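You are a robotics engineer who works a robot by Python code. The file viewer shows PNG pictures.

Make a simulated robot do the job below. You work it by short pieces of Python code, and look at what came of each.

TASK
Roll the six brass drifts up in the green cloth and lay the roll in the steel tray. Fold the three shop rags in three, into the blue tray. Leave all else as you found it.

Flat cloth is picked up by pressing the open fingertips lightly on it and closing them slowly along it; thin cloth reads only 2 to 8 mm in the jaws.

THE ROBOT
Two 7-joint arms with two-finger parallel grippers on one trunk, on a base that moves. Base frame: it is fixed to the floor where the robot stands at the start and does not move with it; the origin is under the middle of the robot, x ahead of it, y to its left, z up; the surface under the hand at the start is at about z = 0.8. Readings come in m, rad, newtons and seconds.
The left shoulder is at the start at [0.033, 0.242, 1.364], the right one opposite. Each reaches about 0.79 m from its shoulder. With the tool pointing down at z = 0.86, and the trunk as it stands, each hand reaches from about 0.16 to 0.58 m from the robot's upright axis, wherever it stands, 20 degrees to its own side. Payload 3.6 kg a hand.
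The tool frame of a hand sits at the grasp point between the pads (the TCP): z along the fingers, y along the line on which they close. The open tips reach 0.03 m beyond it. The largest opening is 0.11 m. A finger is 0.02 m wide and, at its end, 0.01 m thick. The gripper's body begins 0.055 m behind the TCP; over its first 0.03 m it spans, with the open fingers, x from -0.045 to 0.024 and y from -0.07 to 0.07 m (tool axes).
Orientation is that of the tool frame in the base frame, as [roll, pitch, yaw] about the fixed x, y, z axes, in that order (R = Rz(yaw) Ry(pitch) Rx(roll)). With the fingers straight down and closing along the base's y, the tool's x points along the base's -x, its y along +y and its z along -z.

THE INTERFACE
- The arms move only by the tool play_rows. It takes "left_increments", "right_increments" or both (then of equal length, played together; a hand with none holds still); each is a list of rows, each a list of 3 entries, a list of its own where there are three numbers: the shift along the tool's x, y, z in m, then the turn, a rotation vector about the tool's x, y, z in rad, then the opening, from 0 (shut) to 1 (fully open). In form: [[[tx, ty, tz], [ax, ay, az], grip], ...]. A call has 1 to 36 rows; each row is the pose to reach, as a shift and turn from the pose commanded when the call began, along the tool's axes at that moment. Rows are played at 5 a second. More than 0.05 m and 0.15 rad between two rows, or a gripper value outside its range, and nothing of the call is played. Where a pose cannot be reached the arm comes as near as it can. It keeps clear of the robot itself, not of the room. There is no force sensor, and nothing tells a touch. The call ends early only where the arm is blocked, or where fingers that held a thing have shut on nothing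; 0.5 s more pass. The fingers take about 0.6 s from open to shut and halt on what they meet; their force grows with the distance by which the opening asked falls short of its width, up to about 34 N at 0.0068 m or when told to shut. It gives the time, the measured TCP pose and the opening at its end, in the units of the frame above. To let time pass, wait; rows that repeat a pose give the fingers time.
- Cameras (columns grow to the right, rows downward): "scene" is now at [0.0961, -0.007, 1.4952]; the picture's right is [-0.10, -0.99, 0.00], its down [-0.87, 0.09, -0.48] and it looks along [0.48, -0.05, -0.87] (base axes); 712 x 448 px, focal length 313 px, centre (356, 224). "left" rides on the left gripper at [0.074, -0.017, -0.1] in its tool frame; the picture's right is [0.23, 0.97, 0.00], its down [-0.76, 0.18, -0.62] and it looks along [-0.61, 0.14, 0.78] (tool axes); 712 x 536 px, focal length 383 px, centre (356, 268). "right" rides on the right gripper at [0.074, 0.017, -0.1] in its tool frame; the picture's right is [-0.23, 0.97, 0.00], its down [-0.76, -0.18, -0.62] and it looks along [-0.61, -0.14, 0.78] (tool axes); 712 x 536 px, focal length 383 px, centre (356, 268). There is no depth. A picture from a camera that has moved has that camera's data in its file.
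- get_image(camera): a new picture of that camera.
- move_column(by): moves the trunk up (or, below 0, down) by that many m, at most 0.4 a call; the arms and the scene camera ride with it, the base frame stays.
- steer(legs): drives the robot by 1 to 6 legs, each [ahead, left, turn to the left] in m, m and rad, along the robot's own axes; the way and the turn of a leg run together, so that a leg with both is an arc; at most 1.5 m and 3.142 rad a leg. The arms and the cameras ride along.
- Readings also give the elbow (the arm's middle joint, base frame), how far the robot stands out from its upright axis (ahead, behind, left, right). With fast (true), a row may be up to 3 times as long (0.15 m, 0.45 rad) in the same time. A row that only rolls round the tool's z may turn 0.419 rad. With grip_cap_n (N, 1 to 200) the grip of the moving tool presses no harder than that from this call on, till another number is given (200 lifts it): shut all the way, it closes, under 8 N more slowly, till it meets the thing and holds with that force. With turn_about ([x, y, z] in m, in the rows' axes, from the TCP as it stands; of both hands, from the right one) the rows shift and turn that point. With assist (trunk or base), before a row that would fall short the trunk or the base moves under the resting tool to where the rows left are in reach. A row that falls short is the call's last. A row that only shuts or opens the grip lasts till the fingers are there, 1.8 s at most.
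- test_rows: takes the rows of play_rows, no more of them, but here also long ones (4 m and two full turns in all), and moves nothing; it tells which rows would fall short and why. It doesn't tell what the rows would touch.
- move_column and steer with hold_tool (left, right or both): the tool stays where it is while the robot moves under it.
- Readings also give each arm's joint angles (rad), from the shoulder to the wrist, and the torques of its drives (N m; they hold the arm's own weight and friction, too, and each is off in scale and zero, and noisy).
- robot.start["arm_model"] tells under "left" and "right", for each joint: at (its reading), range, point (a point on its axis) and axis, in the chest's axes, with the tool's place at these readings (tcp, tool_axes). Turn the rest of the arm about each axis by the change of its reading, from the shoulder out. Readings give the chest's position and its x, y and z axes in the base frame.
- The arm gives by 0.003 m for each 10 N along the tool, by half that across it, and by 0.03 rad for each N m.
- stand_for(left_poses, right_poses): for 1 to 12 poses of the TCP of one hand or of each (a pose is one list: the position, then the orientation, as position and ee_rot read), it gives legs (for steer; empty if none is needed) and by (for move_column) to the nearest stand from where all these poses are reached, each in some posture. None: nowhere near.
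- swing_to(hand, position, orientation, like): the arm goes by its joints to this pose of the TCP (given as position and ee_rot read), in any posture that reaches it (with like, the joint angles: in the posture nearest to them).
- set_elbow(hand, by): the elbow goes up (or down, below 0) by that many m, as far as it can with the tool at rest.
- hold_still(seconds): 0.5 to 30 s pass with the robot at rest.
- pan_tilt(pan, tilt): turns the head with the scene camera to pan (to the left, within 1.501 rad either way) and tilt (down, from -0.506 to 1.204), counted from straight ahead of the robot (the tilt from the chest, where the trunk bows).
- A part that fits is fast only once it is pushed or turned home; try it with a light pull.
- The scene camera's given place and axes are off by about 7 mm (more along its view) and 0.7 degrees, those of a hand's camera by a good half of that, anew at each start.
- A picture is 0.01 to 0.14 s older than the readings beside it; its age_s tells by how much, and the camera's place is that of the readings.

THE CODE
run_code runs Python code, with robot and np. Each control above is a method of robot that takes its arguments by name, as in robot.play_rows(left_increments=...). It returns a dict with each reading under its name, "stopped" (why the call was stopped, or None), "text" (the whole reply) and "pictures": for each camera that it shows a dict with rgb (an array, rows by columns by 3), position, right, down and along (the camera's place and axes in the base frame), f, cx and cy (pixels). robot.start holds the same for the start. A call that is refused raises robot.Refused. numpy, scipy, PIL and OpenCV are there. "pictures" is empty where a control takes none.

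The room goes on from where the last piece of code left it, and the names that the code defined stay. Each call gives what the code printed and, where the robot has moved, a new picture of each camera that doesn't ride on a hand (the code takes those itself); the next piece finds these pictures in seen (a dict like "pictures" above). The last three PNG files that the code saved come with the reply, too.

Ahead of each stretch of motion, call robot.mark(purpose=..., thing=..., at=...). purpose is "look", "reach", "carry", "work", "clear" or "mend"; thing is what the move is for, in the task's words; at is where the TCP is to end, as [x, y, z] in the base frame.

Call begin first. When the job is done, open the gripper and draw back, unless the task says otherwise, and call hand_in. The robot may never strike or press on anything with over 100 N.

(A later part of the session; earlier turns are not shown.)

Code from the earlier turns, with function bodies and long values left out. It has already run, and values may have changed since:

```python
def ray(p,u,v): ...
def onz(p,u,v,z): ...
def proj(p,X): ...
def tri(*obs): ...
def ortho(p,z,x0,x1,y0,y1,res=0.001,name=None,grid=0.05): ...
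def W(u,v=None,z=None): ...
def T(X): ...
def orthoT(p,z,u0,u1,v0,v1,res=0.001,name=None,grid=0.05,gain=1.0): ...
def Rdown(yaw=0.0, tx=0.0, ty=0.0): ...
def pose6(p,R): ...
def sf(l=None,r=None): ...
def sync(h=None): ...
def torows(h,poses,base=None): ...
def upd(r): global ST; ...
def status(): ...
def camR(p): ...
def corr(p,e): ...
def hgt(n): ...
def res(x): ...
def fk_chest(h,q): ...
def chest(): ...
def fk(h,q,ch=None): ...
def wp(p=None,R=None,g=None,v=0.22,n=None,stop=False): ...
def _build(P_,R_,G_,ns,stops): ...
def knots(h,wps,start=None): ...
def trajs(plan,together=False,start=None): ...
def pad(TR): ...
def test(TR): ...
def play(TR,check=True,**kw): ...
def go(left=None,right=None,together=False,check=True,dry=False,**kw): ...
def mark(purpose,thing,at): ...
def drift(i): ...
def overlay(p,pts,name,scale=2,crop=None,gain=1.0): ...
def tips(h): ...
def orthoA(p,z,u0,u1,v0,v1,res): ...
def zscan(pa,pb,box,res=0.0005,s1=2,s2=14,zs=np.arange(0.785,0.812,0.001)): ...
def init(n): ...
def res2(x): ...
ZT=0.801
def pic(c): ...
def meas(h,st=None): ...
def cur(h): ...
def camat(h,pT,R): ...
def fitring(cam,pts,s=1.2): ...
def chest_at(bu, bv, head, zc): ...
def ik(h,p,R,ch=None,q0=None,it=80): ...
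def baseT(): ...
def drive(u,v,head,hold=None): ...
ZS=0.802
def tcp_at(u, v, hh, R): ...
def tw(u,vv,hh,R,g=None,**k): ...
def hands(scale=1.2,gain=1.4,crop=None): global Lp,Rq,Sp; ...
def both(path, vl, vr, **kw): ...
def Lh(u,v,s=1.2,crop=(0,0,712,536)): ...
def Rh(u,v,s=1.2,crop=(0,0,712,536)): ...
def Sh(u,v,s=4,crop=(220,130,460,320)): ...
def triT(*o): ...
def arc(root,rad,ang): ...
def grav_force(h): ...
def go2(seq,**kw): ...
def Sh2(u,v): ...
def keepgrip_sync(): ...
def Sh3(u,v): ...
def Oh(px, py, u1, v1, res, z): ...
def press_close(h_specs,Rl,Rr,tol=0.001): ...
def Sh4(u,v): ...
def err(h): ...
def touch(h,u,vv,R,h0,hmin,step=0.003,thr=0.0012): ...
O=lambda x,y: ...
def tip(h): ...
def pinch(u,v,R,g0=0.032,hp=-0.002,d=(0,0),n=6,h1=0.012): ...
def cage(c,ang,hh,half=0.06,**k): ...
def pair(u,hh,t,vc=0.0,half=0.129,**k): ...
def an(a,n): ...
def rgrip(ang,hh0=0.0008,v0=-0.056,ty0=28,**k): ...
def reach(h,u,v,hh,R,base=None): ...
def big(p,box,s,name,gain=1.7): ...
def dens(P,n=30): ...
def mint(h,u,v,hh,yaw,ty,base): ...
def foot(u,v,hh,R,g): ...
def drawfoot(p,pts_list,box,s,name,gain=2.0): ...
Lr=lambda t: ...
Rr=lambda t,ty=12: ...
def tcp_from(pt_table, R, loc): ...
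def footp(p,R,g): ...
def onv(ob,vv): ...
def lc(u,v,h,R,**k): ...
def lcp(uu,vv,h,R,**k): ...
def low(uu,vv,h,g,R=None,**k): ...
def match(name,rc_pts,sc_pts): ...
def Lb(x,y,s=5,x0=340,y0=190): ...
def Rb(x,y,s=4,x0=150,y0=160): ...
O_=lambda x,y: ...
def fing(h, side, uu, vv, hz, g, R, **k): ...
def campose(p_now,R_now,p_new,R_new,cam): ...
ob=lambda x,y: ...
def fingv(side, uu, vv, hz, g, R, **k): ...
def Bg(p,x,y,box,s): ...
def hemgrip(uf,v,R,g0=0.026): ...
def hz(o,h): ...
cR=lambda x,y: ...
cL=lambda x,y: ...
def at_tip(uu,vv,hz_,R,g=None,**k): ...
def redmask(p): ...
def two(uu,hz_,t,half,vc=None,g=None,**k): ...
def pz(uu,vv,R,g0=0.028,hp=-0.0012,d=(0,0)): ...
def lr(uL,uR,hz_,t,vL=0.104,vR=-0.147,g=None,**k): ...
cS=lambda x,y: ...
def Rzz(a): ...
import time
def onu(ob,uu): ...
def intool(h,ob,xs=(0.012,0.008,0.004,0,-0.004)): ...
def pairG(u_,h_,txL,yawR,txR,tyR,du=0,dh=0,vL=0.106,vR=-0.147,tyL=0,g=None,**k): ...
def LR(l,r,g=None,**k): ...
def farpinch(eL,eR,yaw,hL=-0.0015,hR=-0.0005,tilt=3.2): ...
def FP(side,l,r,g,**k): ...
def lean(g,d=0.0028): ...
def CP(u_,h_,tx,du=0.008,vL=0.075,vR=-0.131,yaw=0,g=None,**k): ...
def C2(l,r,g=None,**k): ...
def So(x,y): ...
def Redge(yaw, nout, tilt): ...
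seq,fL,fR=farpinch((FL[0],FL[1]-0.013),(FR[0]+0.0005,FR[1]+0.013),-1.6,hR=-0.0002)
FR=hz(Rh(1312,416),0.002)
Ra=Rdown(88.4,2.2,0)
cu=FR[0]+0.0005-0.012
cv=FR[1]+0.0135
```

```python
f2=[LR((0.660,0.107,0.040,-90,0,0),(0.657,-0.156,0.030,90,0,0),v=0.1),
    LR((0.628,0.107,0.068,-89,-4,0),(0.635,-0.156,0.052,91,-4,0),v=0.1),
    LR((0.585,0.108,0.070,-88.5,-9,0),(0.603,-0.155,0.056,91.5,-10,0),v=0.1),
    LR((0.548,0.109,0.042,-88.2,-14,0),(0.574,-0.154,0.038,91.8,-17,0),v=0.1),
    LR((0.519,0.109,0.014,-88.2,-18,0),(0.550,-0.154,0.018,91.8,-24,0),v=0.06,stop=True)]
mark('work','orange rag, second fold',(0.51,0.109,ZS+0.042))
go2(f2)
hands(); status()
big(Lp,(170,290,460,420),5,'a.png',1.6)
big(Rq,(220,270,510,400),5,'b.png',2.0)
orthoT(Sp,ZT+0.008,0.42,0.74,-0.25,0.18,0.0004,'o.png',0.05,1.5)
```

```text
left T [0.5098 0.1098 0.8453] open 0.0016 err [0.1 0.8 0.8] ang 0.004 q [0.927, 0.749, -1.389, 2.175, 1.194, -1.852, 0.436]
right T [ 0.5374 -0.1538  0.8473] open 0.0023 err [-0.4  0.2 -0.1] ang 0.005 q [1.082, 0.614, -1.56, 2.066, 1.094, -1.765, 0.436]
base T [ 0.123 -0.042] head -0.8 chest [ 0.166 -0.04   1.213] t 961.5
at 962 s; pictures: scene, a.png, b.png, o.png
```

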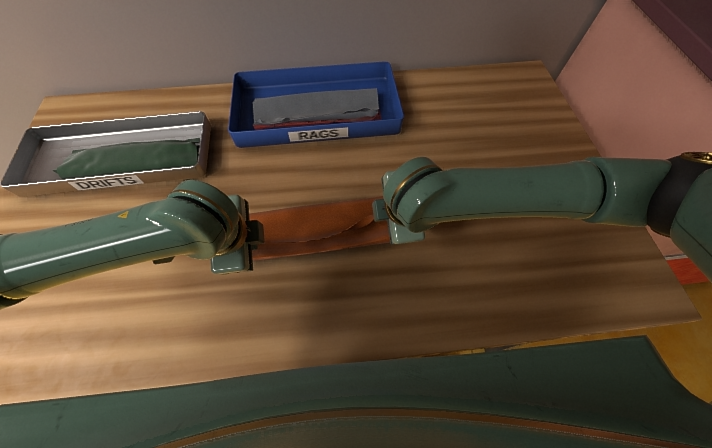

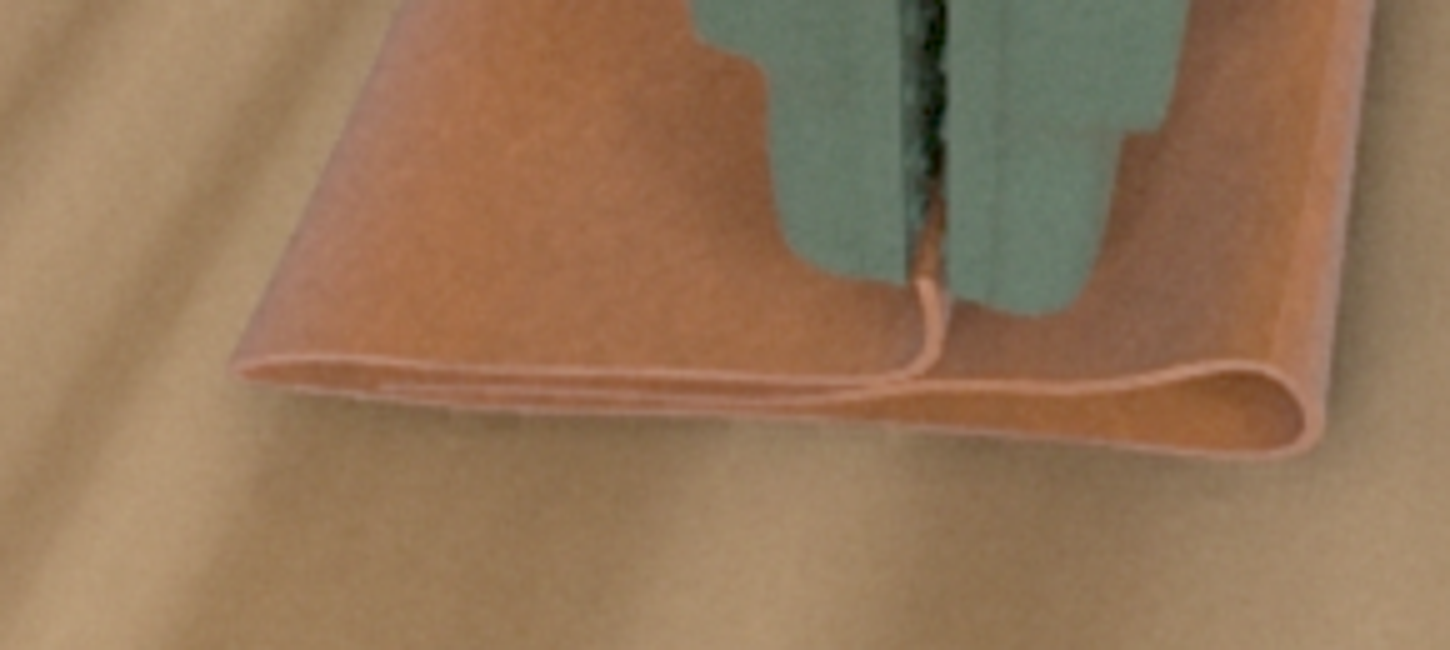

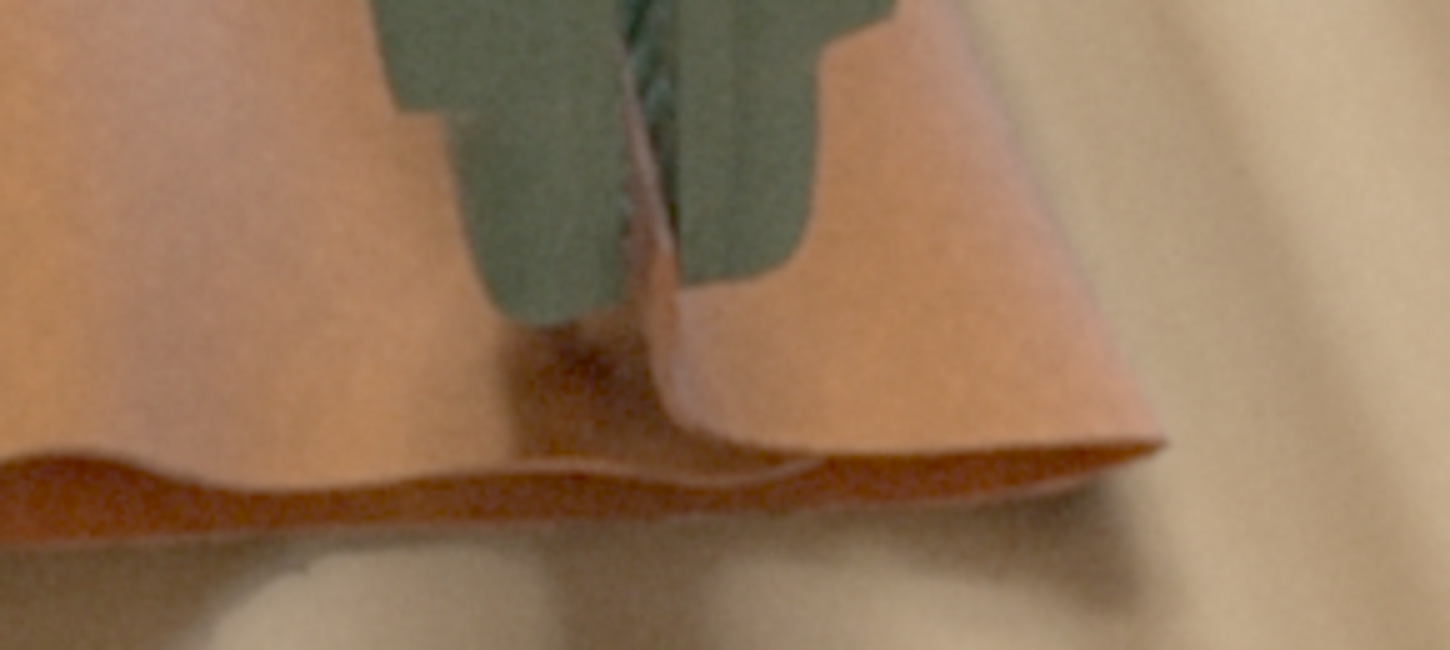

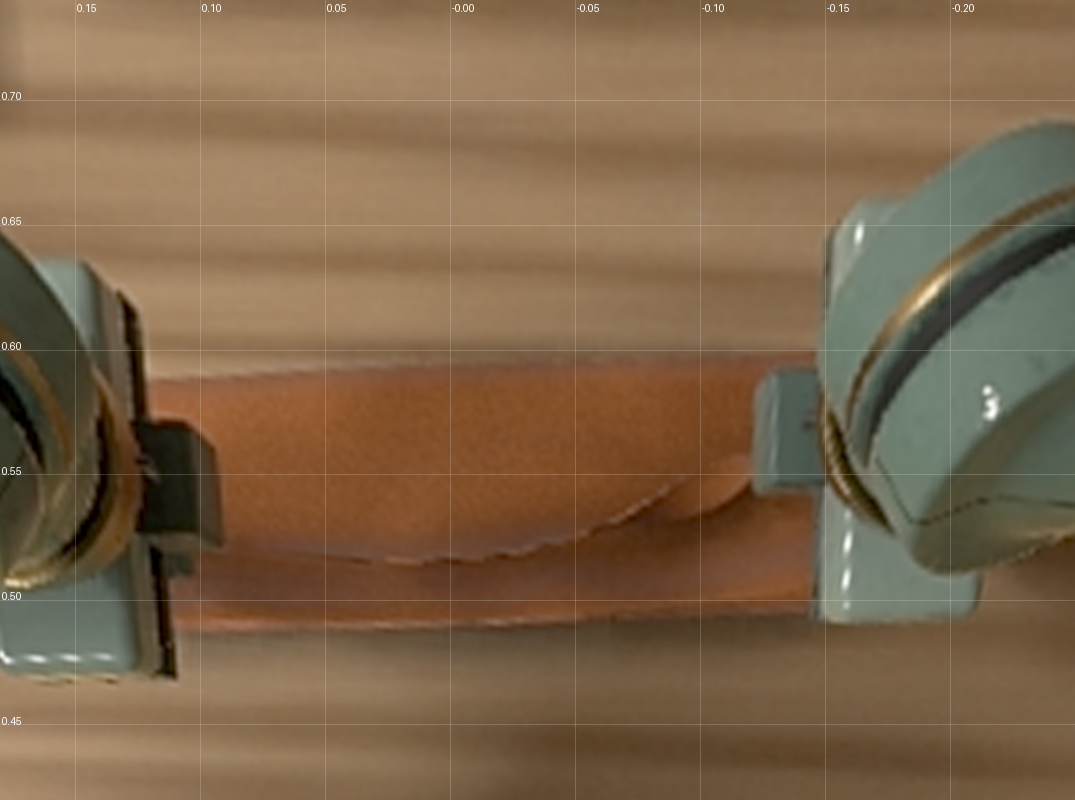

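```python
bL=(170,290,460,420); bR=(220,270,510,400)
print('Lfar',hz(Bg(Lp,232,365,bL,5),0.006),'Linner',hz(Bg(Lp,378,385,bL,5),0.004),'Lnear',hz(Bg(Lp,1325,420,bL,5),0.006),'Rfar',hz(Bg(Rq,1167,442,bR,5),0.006))
aL=(-88.2,-18,0); aR=(91.8,-24,0)
seq=[LR((0.507,0.109,0.018,*aL),(0.537,-0.154,0.020,*aR),n=3),
     FP(1,(0.502,0.109,0.024,-88.2,-15,0),(0.527,-0.154,0.024,91.8,-22,0),0.022,n=3),
     FP(1,(0.503,0.109,0.04,-88.2,-10,0),(0.512,-0.154,0.036,91.8,-14,0),0.034,n=3),
     FP(1,(0.518,0.085,0.045,-88.2,-6,0),(0.525,-0.126,0.045,91.8,-6,0),0.042,n=4,stop=True)]
mark('clear','orange rag, second fold',(0.494,0.085,ZS+0.073))
go2(seq)
hands(); status()
big(Lp,(170,270,520,480),4,'a.png',1.6)
big(Rq,(200,250,550,460),4,'b.png',2.0)
orthoT(Sp,ZT+0.008,0.42,0.74,-0.25,0.18,0.0004,'o.png',0.05,1.5)
```

```text
Lfar [0.5891 0.1292] Linner [0.5741 0.1285] Lnear [0.49   0.1228] Rfar [ 0.6065 -0.1663]
left T [0.4936 0.0845 0.8754] open 0.0421 err [-0.4  0.2  0.8] ang 0.006 q [1.056, 0.665, -1.384, 2.147, 1.59, -2.002, 0.545]
right T [ 0.5008 -0.1262  0.8757] open 0.0421 err [-0.2  0.5  1.1] ang 0.002 q [1.204, 0.522, -1.539, 2.035, 1.599, -1.899, 0.503]
base T [ 0.123 -0.042] head -0.8 chest [ 0.166 -0.04   1.214] t 964.6
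at 965 s; pictures: scene, a.png, b.png, o.png
```

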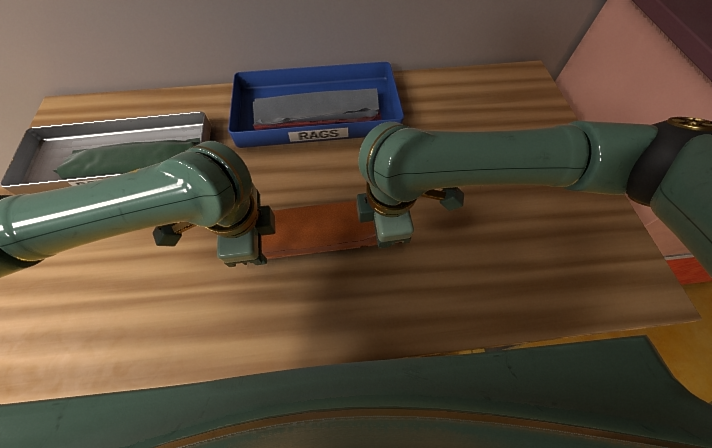

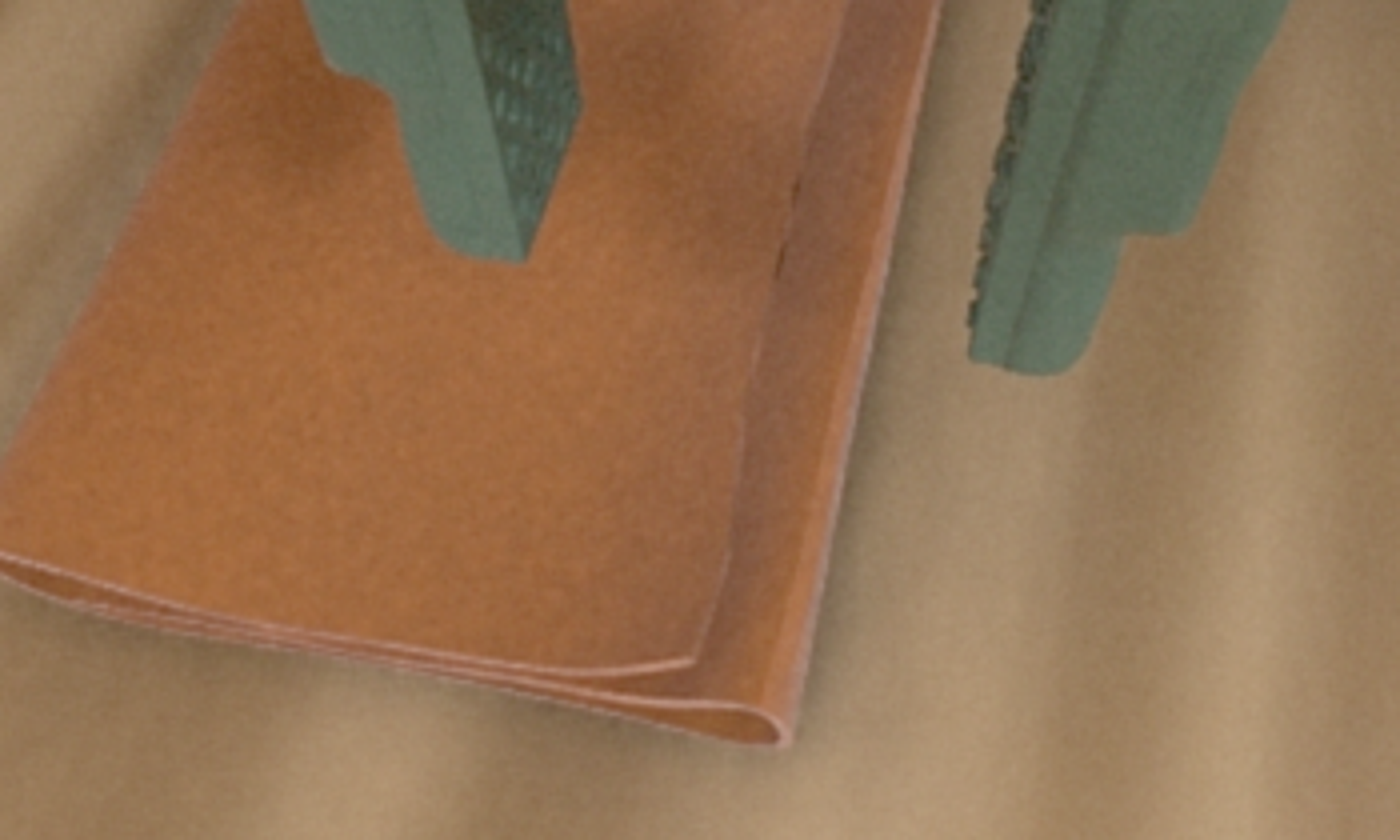

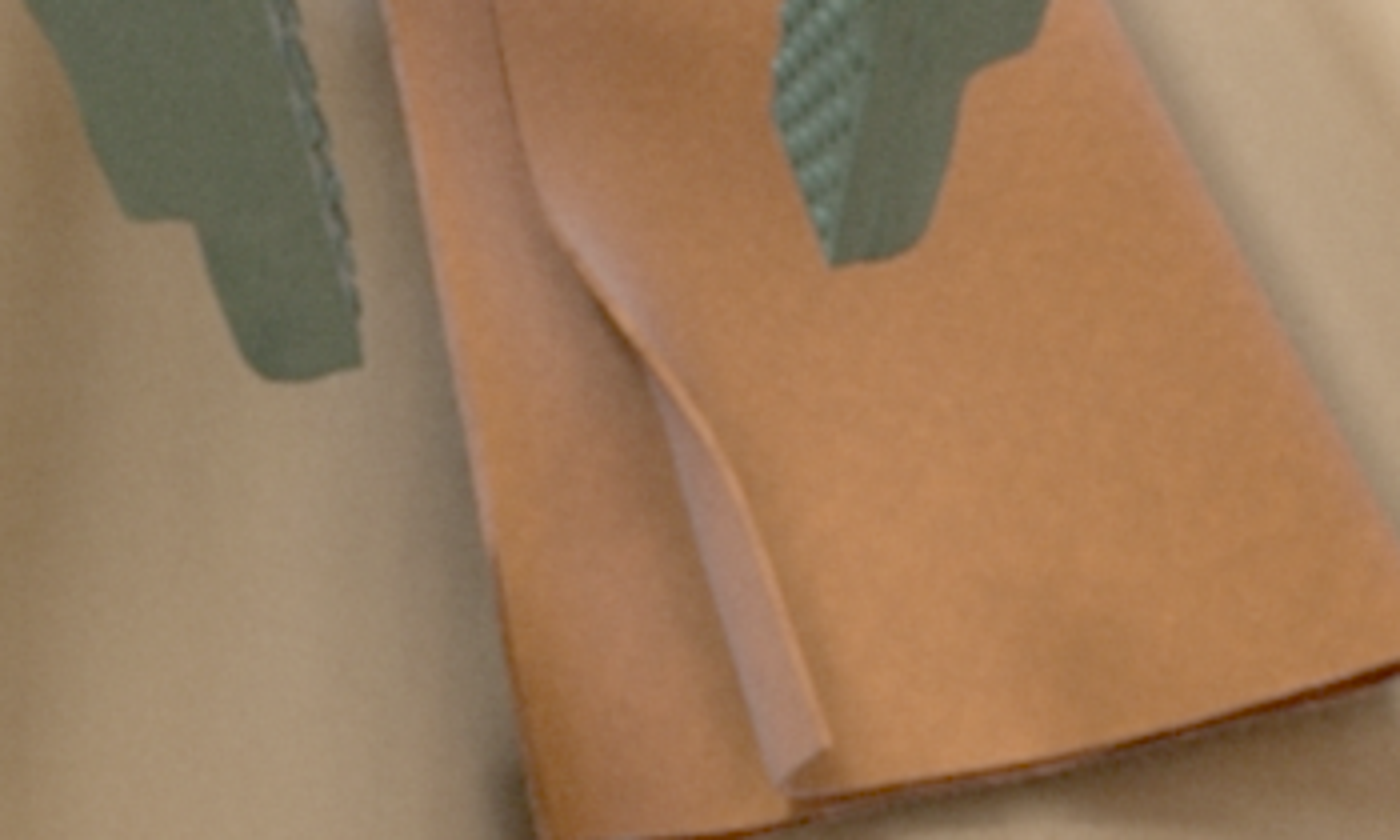

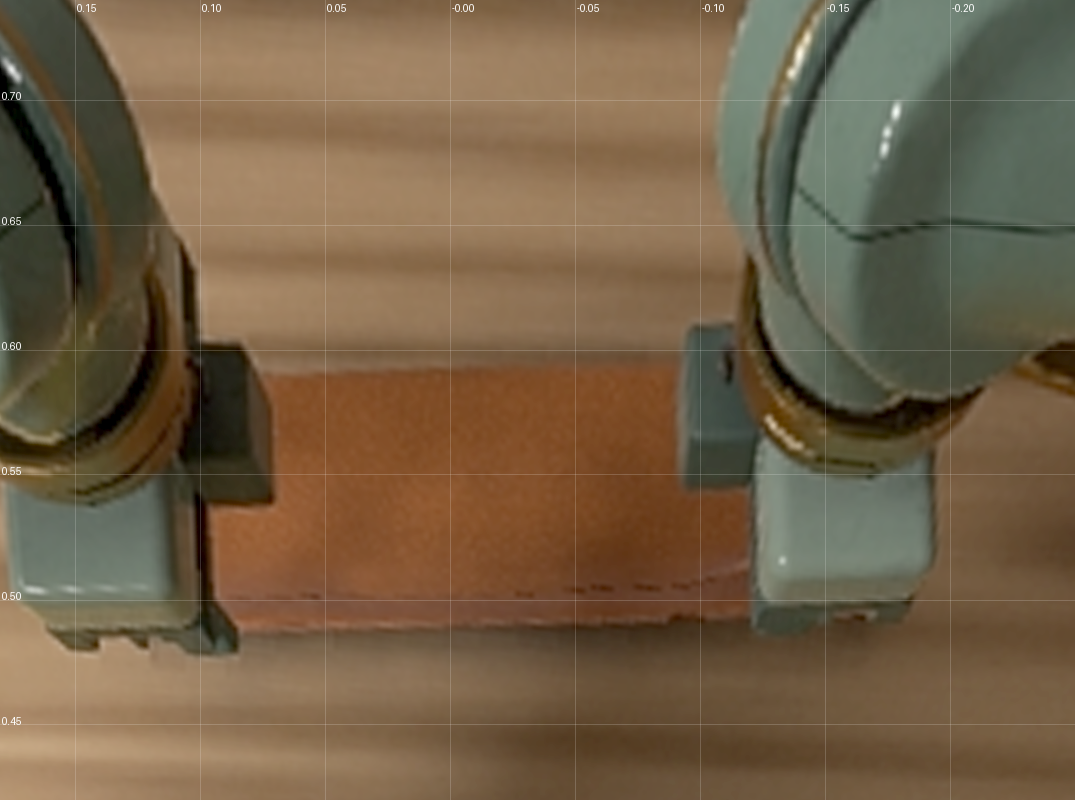

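```python
bL=(170,270,520,480); bR=(200,250,550,460)
for n_,o in (('Lnear',Bg(Lp,850,430,bL,4)),('Lnear end',Bg(Lp,790,745,bL,4)),('Ltop',Bg(Lp,745,420,bL,4)),('Lfar',Bg(Lp,20,420,bL,4)),
             ('Rnear',Bg(Rq,440,280,bR,4)),('Rnear',Bg(Rq,472,450,bR,4)),('Rnear',Bg(Rq,530,800,bR,4)),('Rtop',Bg(Rq,520,130,bR,4)),('Rtop',Bg(Rq,560,235,bR,4)),('Rtop',Bg(Rq,645,355,bR,4)),('Rhem base',Bg(Rq,700,550,bR,4)),('Rhem base',Bg(Rq,780,790,bR,4)),('Rhem tip',Bg(Rq,830,748,bR,4)),('Rfar',Bg(Rq,1350,440,bR,4))):
    print(n_,hz(o,0.006),hz(o,0.012))
```

```text
Lnear [0.4903 0.0881] [0.4894 0.0907]
Lnear end [0.4888 0.1226] [0.488  0.1239]
Ltop [0.5026 0.0896] [0.5012 0.0921]
Lfar [0.591  0.1092] [0.5865 0.111 ]
Rnear [ 0.4942 -0.1056] [ 0.4937 -0.1092]
Rnear [ 0.4951 -0.1281] [ 0.4946 -0.1309]
Rnear [ 0.4958 -0.1655] [ 0.4952 -0.1669]
Rtop [ 0.5074 -0.0841] [ 0.5064 -0.0886]
Rtop [ 0.5098 -0.101 ] [ 0.5088 -0.1048]
Rtop [ 0.517  -0.1191] [ 0.5157 -0.1222]
Rhem base [ 0.5182 -0.1435] [ 0.5168 -0.1457]
Rhem base [ 0.5206 -0.1688] [ 0.5191 -0.1701]
Rhem tip [ 0.5267 -0.1658] [ 0.525  -0.1672]
Rfar [ 0.5998 -0.1423] [ 0.5954 -0.1446]
at 965 s; pictures: none, as the robot has not moved
```

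```python
def ln(yaw,g,d=0.003): return (yaw,-np.degrees(np.arcsin(d/g)),0)
def NP(dl,hl,hr,g,gl,**k):
    return FP(-1,(0.481+dl,0.082,hl,*ln(-88.5,gl)),(0.486+dl,-0.113,hr,*ln(91.5,gl)),g,**k)
seq=[NP(0,0.010,0.012,0.042,0.042,n=3),
     NP(0,-0.0035,-0.0018,0.042,0.042,n=3,stop=True),
     NP(0.008,-0.0035,-0.0018,0.030,0.030,n=3),
     NP(0.014,-0.003,-0.0014,0.020,0.020,n=3),
     NP(0.020,-0.002,-0.0004,0.010,0.018,n=2),
     NP(0.025,0.001,0.0025,0.0,0.019,n=3,stop=True)]
mark('reach','folded orange rag',(0.502,0.082,ZS+0.031))
go2(seq)
hands(); status()
big(Lp,(170,270,490,470),4.5,'a.png',1.6)
big(Rq,(220,260,540,460),4.5,'b.png',2.0)
```

```text
left T [0.5012 0.0826 0.8331] open 0.0039 err [-0.   0.6  0.5] ang 0.007 q [0.951, 0.644, -1.396, 2.068, 1.367, -1.895, 0.438]
right T [ 0.5068 -0.1131  0.8339] open 0.0035 err [ 0.5 -0.1 -0.2] ang 0.005 q [1.114, 0.469, -1.567, 1.943, 1.408, -1.826, 0.459]
base T [ 0.123 -0.042] head -0.8 chest [ 0.166 -0.04   1.214] t 968.1
at 968 s; pictures: scene, h.png, a.png, b.png
```

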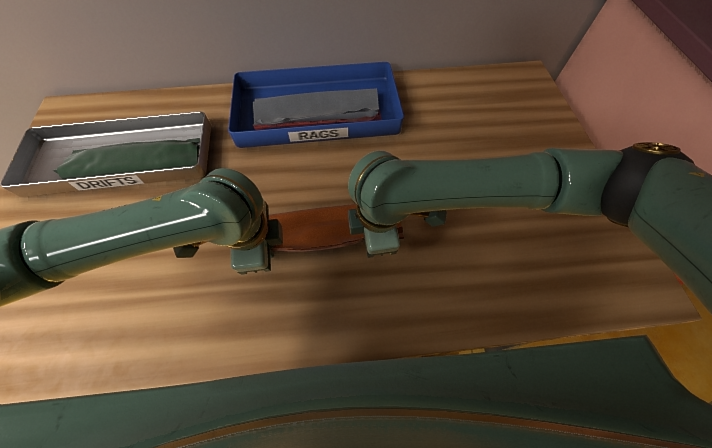

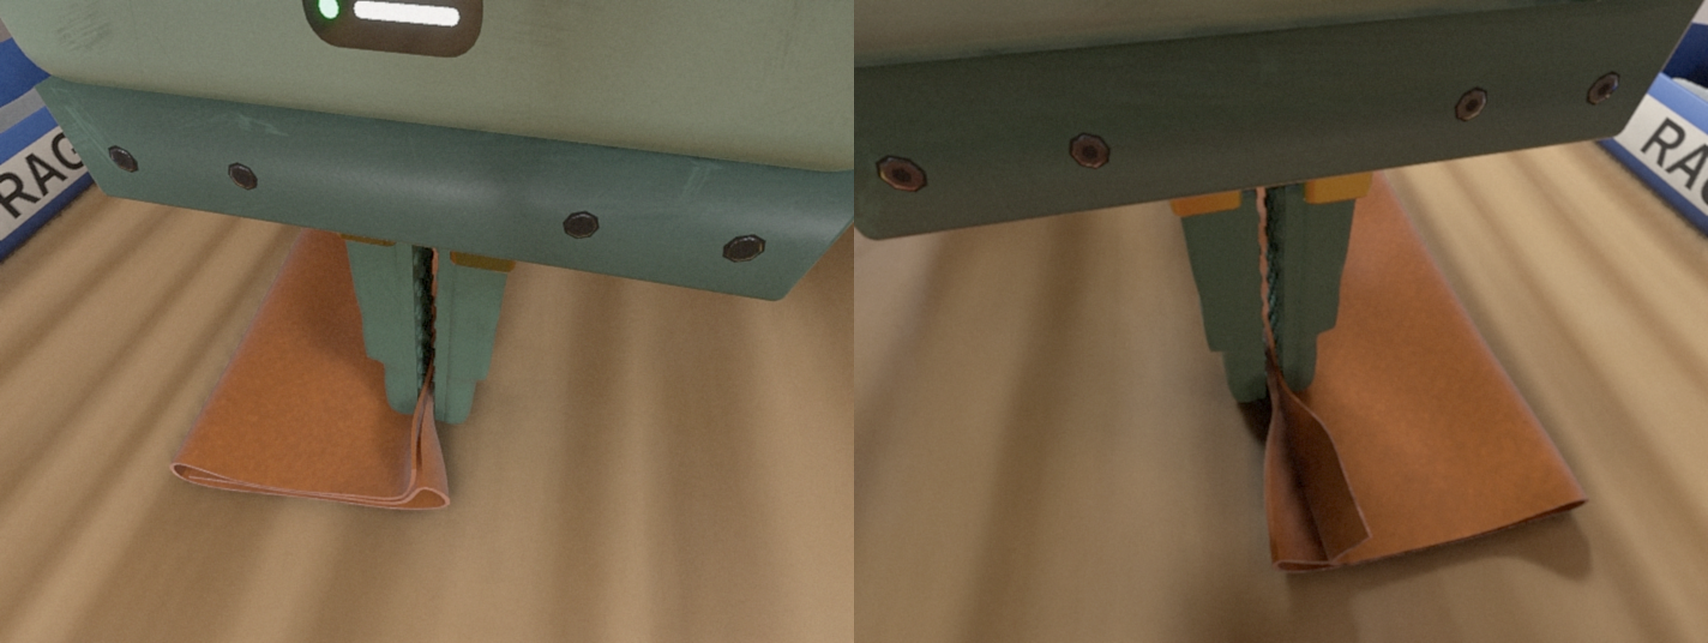

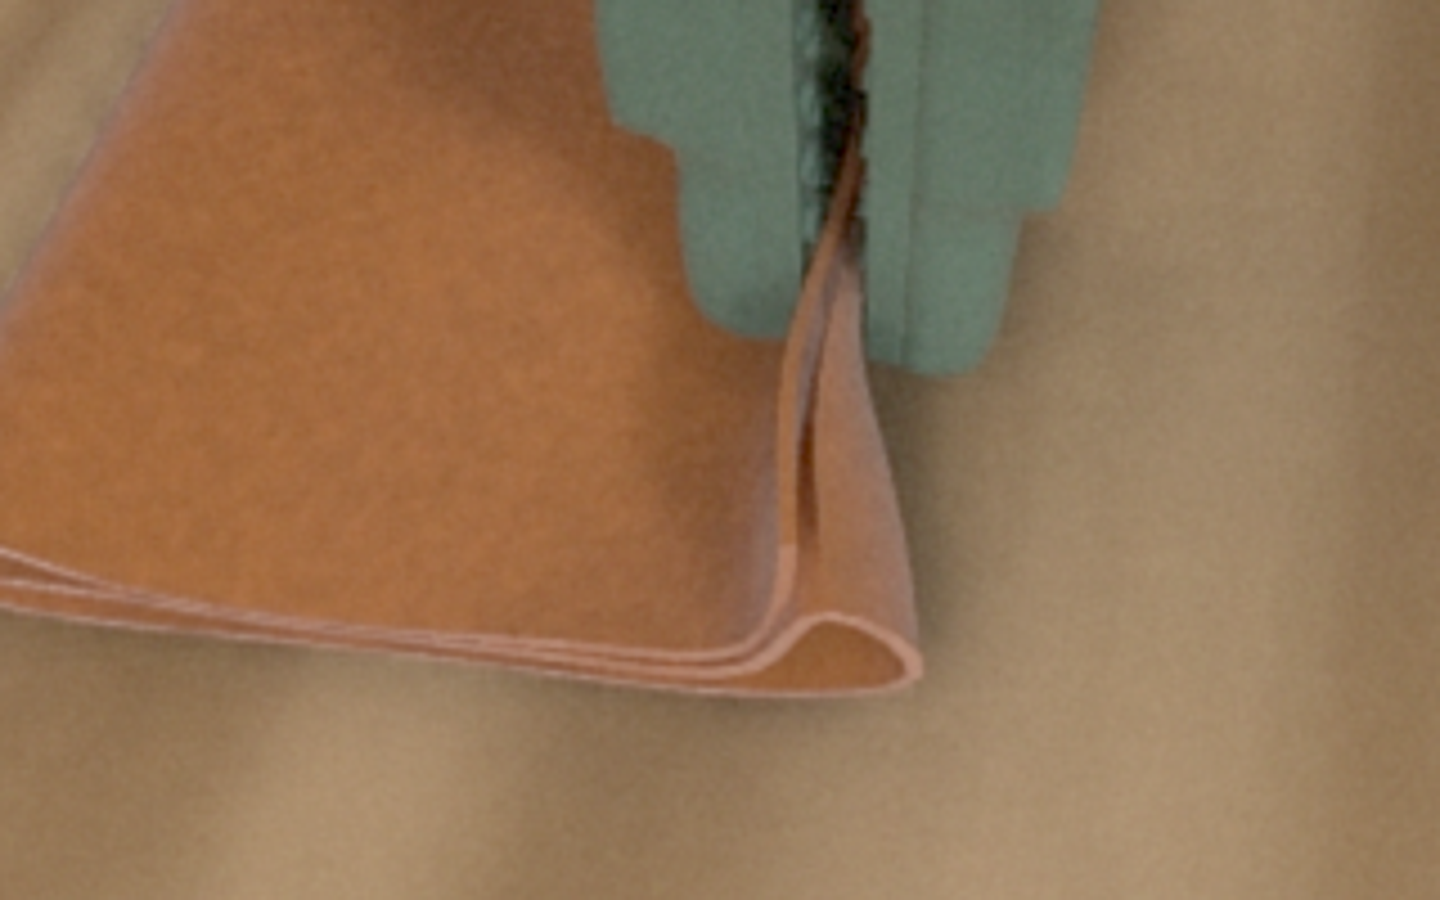

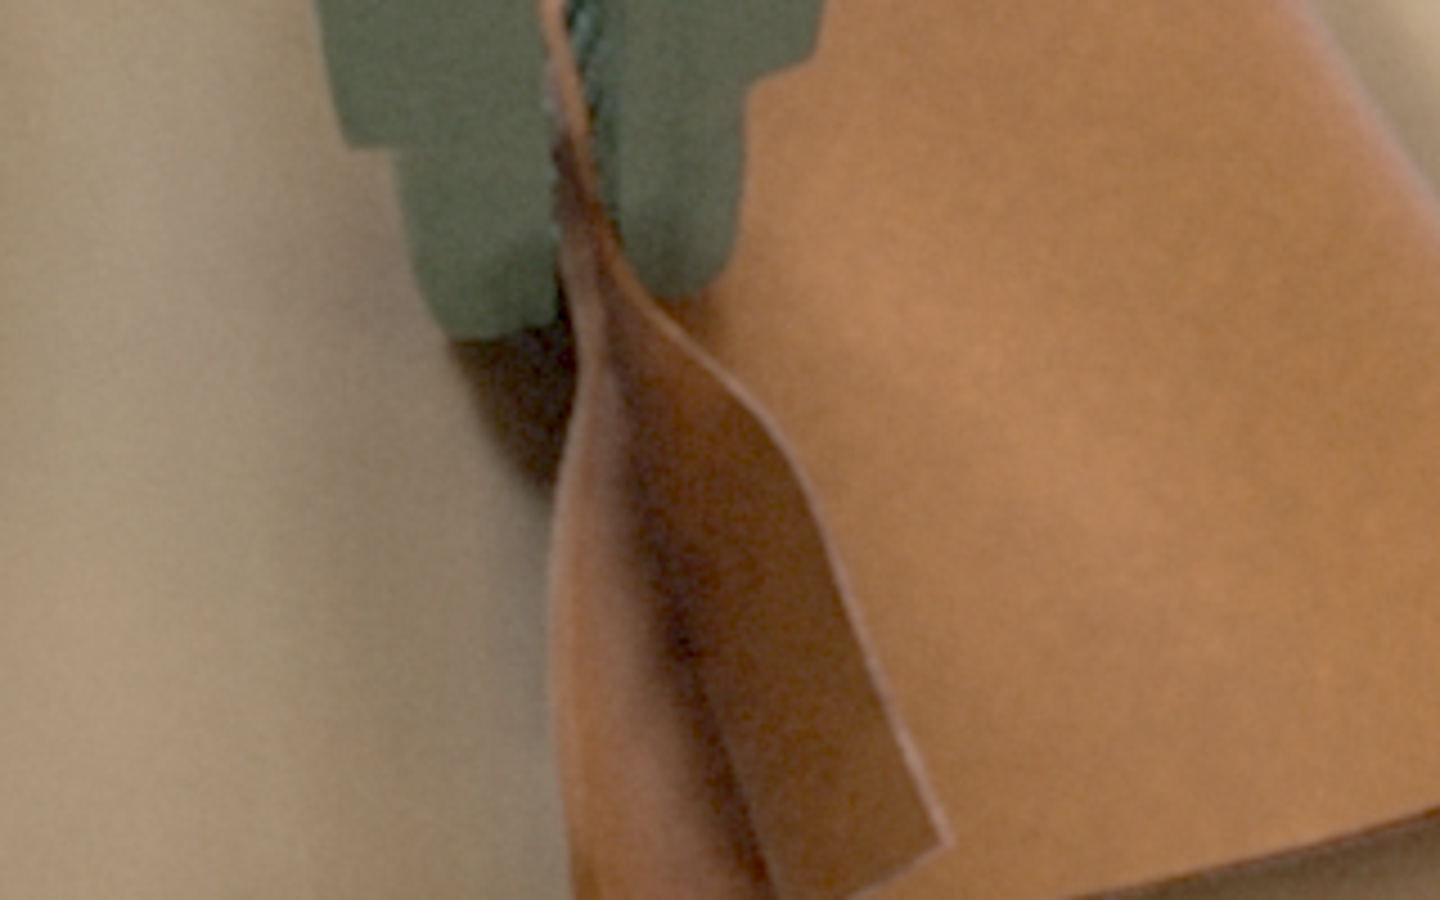

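```python
print('Lfar',hz(Lh(171,467),0.006),'Rfar',hz(Rh(1588,500),0.006))
seq=[CP(0.525,0.055,-9,0.004,0.081,-0.114,1,v=0.12),CP(0.60,0.145,-14,0.002,0.080,-0.115,0,v=0.18),CP(0.755,0.175,-30,0.0,0.079,-0.116,v=0.2),CP(0.868,0.135,-44,0.0,0.078,-0.117,v=0.14,stop=True)]
mark('carry','folded orange rag',(0.847,0.078,ZS+0.157))
go2(seq)
time.sleep(0.8)
hands(); status()
overlay(Sp,[],'s.png',5,crop=(200,20,440,170),gain=1.5)
```

```text
Lfar [0.5822 0.1257] Rfar [ 0.5954 -0.1672]
left T [0.8477 0.0787 0.9597] open 0.0035 err [0.5 0.7 1.2] ang 0.003 q [1.295, 0.25, -1.171, 1.033, 0.878, -1.232, -0.384]
right T [ 0.8473 -0.1159  0.9586] open 0.0027 err [0.2 1.1 0. ] ang 0.002 q [1.377, 0.11, -1.332, 0.88, 0.923, -1.155, -0.328]
base T [ 0.123 -0.042] head -0.8 chest [ 0.166 -0.04   1.213] t 971.8
at 972 s; pictures: scene, h.png, s.png
```

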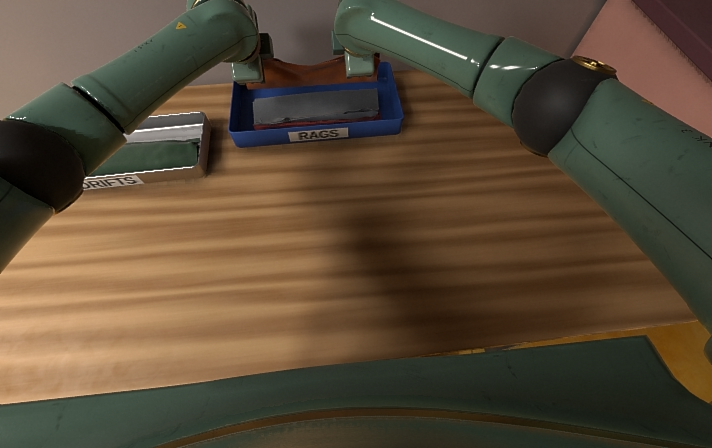

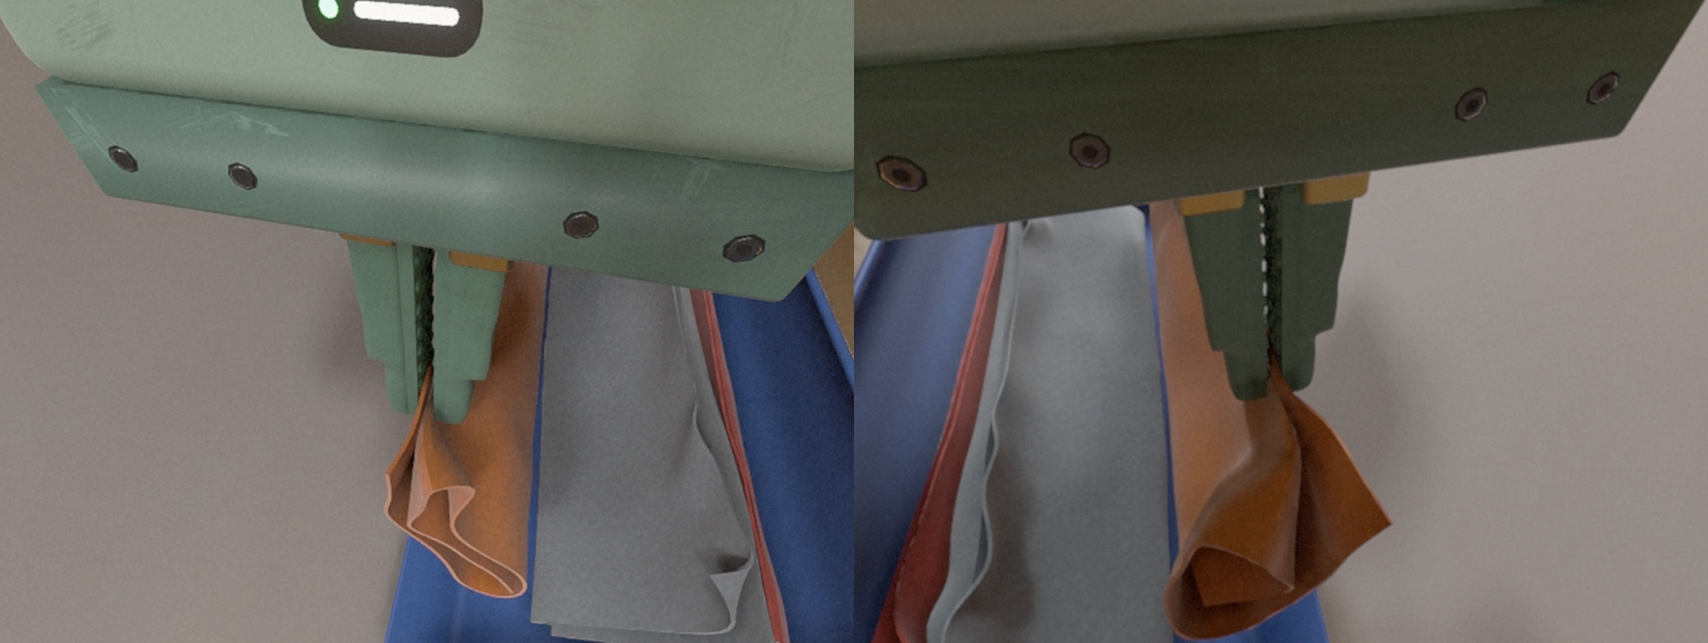

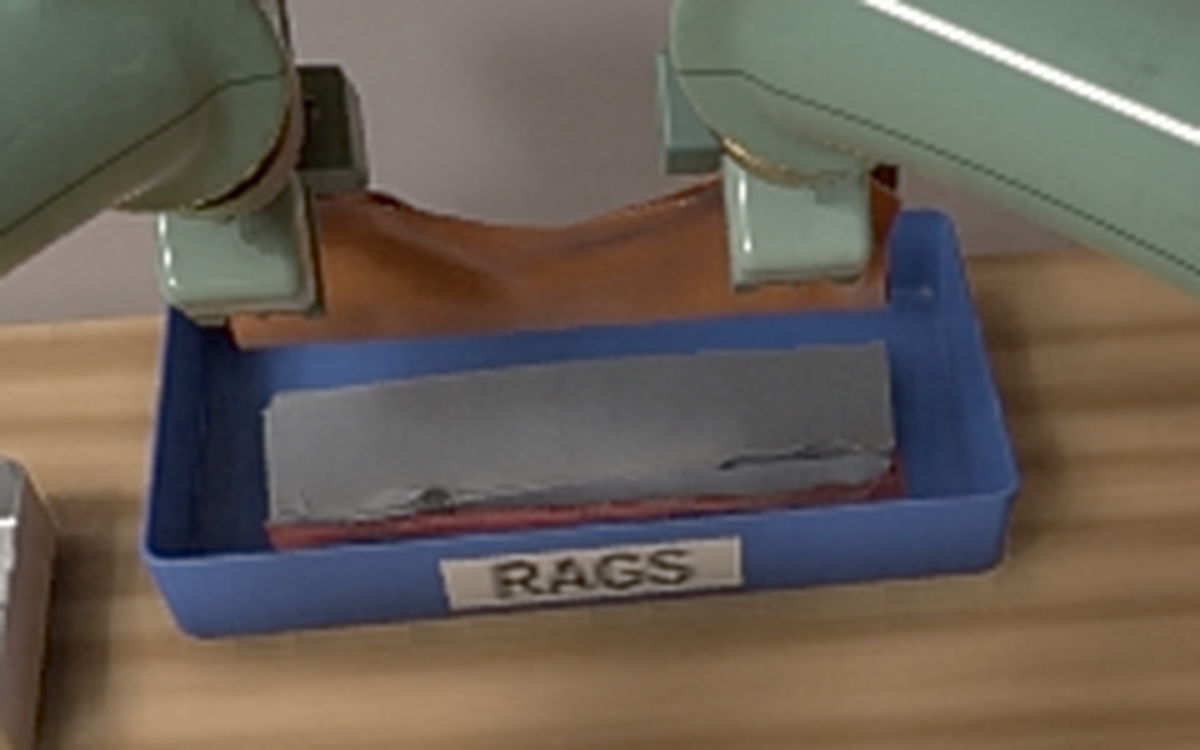

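```python
print('Lbot',triT(Lh(522,594),(Sp,200+238/5,20+348/5)))
print('Rbot',triT(Rh(1178,632),(Sp,200+886/5,20+305/5)))
print('grey FL',triT(Lh(532,622),(Sp,200+272/5,20+394/5)))
for u_,h_,t_ in ((0.89,0.105,-47),(0.895,0.105,-49)):
    print([round(ik(h,at_tip(u_,v_,h_,Rdown(y_,t_,0))['p'],Rdown(y_,t_,0))[1],4) for h,v_,y_ in (('left',0.081,-90),('right',-0.12,90))])
```

```text
Lbot (array([0.8786, 0.1218, 0.0658]), [0.3, 0.1])
Rbot (array([ 0.8784, -0.172 ,  0.0634]), [0.1, 0.0])
grey FL (array([0.9083, 0.1219, 0.0159]), [0.1, 0.0])
[np.float64(0.0003), np.float64(0.0001)]
[np.float64(0.0), np.float64(0.0001)]
at 972 s; pictures: none, as the robot has not moved
```

```python
def C3(u_,h_,tx,g=None,**k): return LR((u_,0.080,h_,-90,tx,0),(u_-0.001,-0.1195,h_,90,tx,0),g,**k)
seq=[C3(0.892,0.098,-48,v=0.08),C3(0.874,0.076,-43,v=0.08),C3(0.847,0.053,-36,v=0.08),C3(0.829,0.036,-30,v=0.06,stop=True)]
mark('carry','folded orange rag',(0.814,0.08,ZS+0.062))
go2(seq)
hands(); status()
big(Lp,(200,270,520,536),4,'a.png',1.6)
big(Rq,(200,260,520,536),4,'b.png',2.0)
```

```text
left T [0.8142 0.0812 0.8646] open 0.0031 err [0.2 1.2 0.7] ang 0.006 q [1.204, 0.176, -1.152, 0.846, 1.018, -1.239, -0.52]
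right T [ 0.8132 -0.1188  0.8635] open 0.0027 err [ 0.2  0.7 -0.5] ang 0.001 q [1.271, 0.016, -1.281, 0.651, 1.059, -1.152, -0.52]
base T [ 0.123 -0.042] head -0.8 chest [ 0.166 -0.04   1.213] t 974.6
at 975 s; pictures: scene, h.png, a.png, b.png
```

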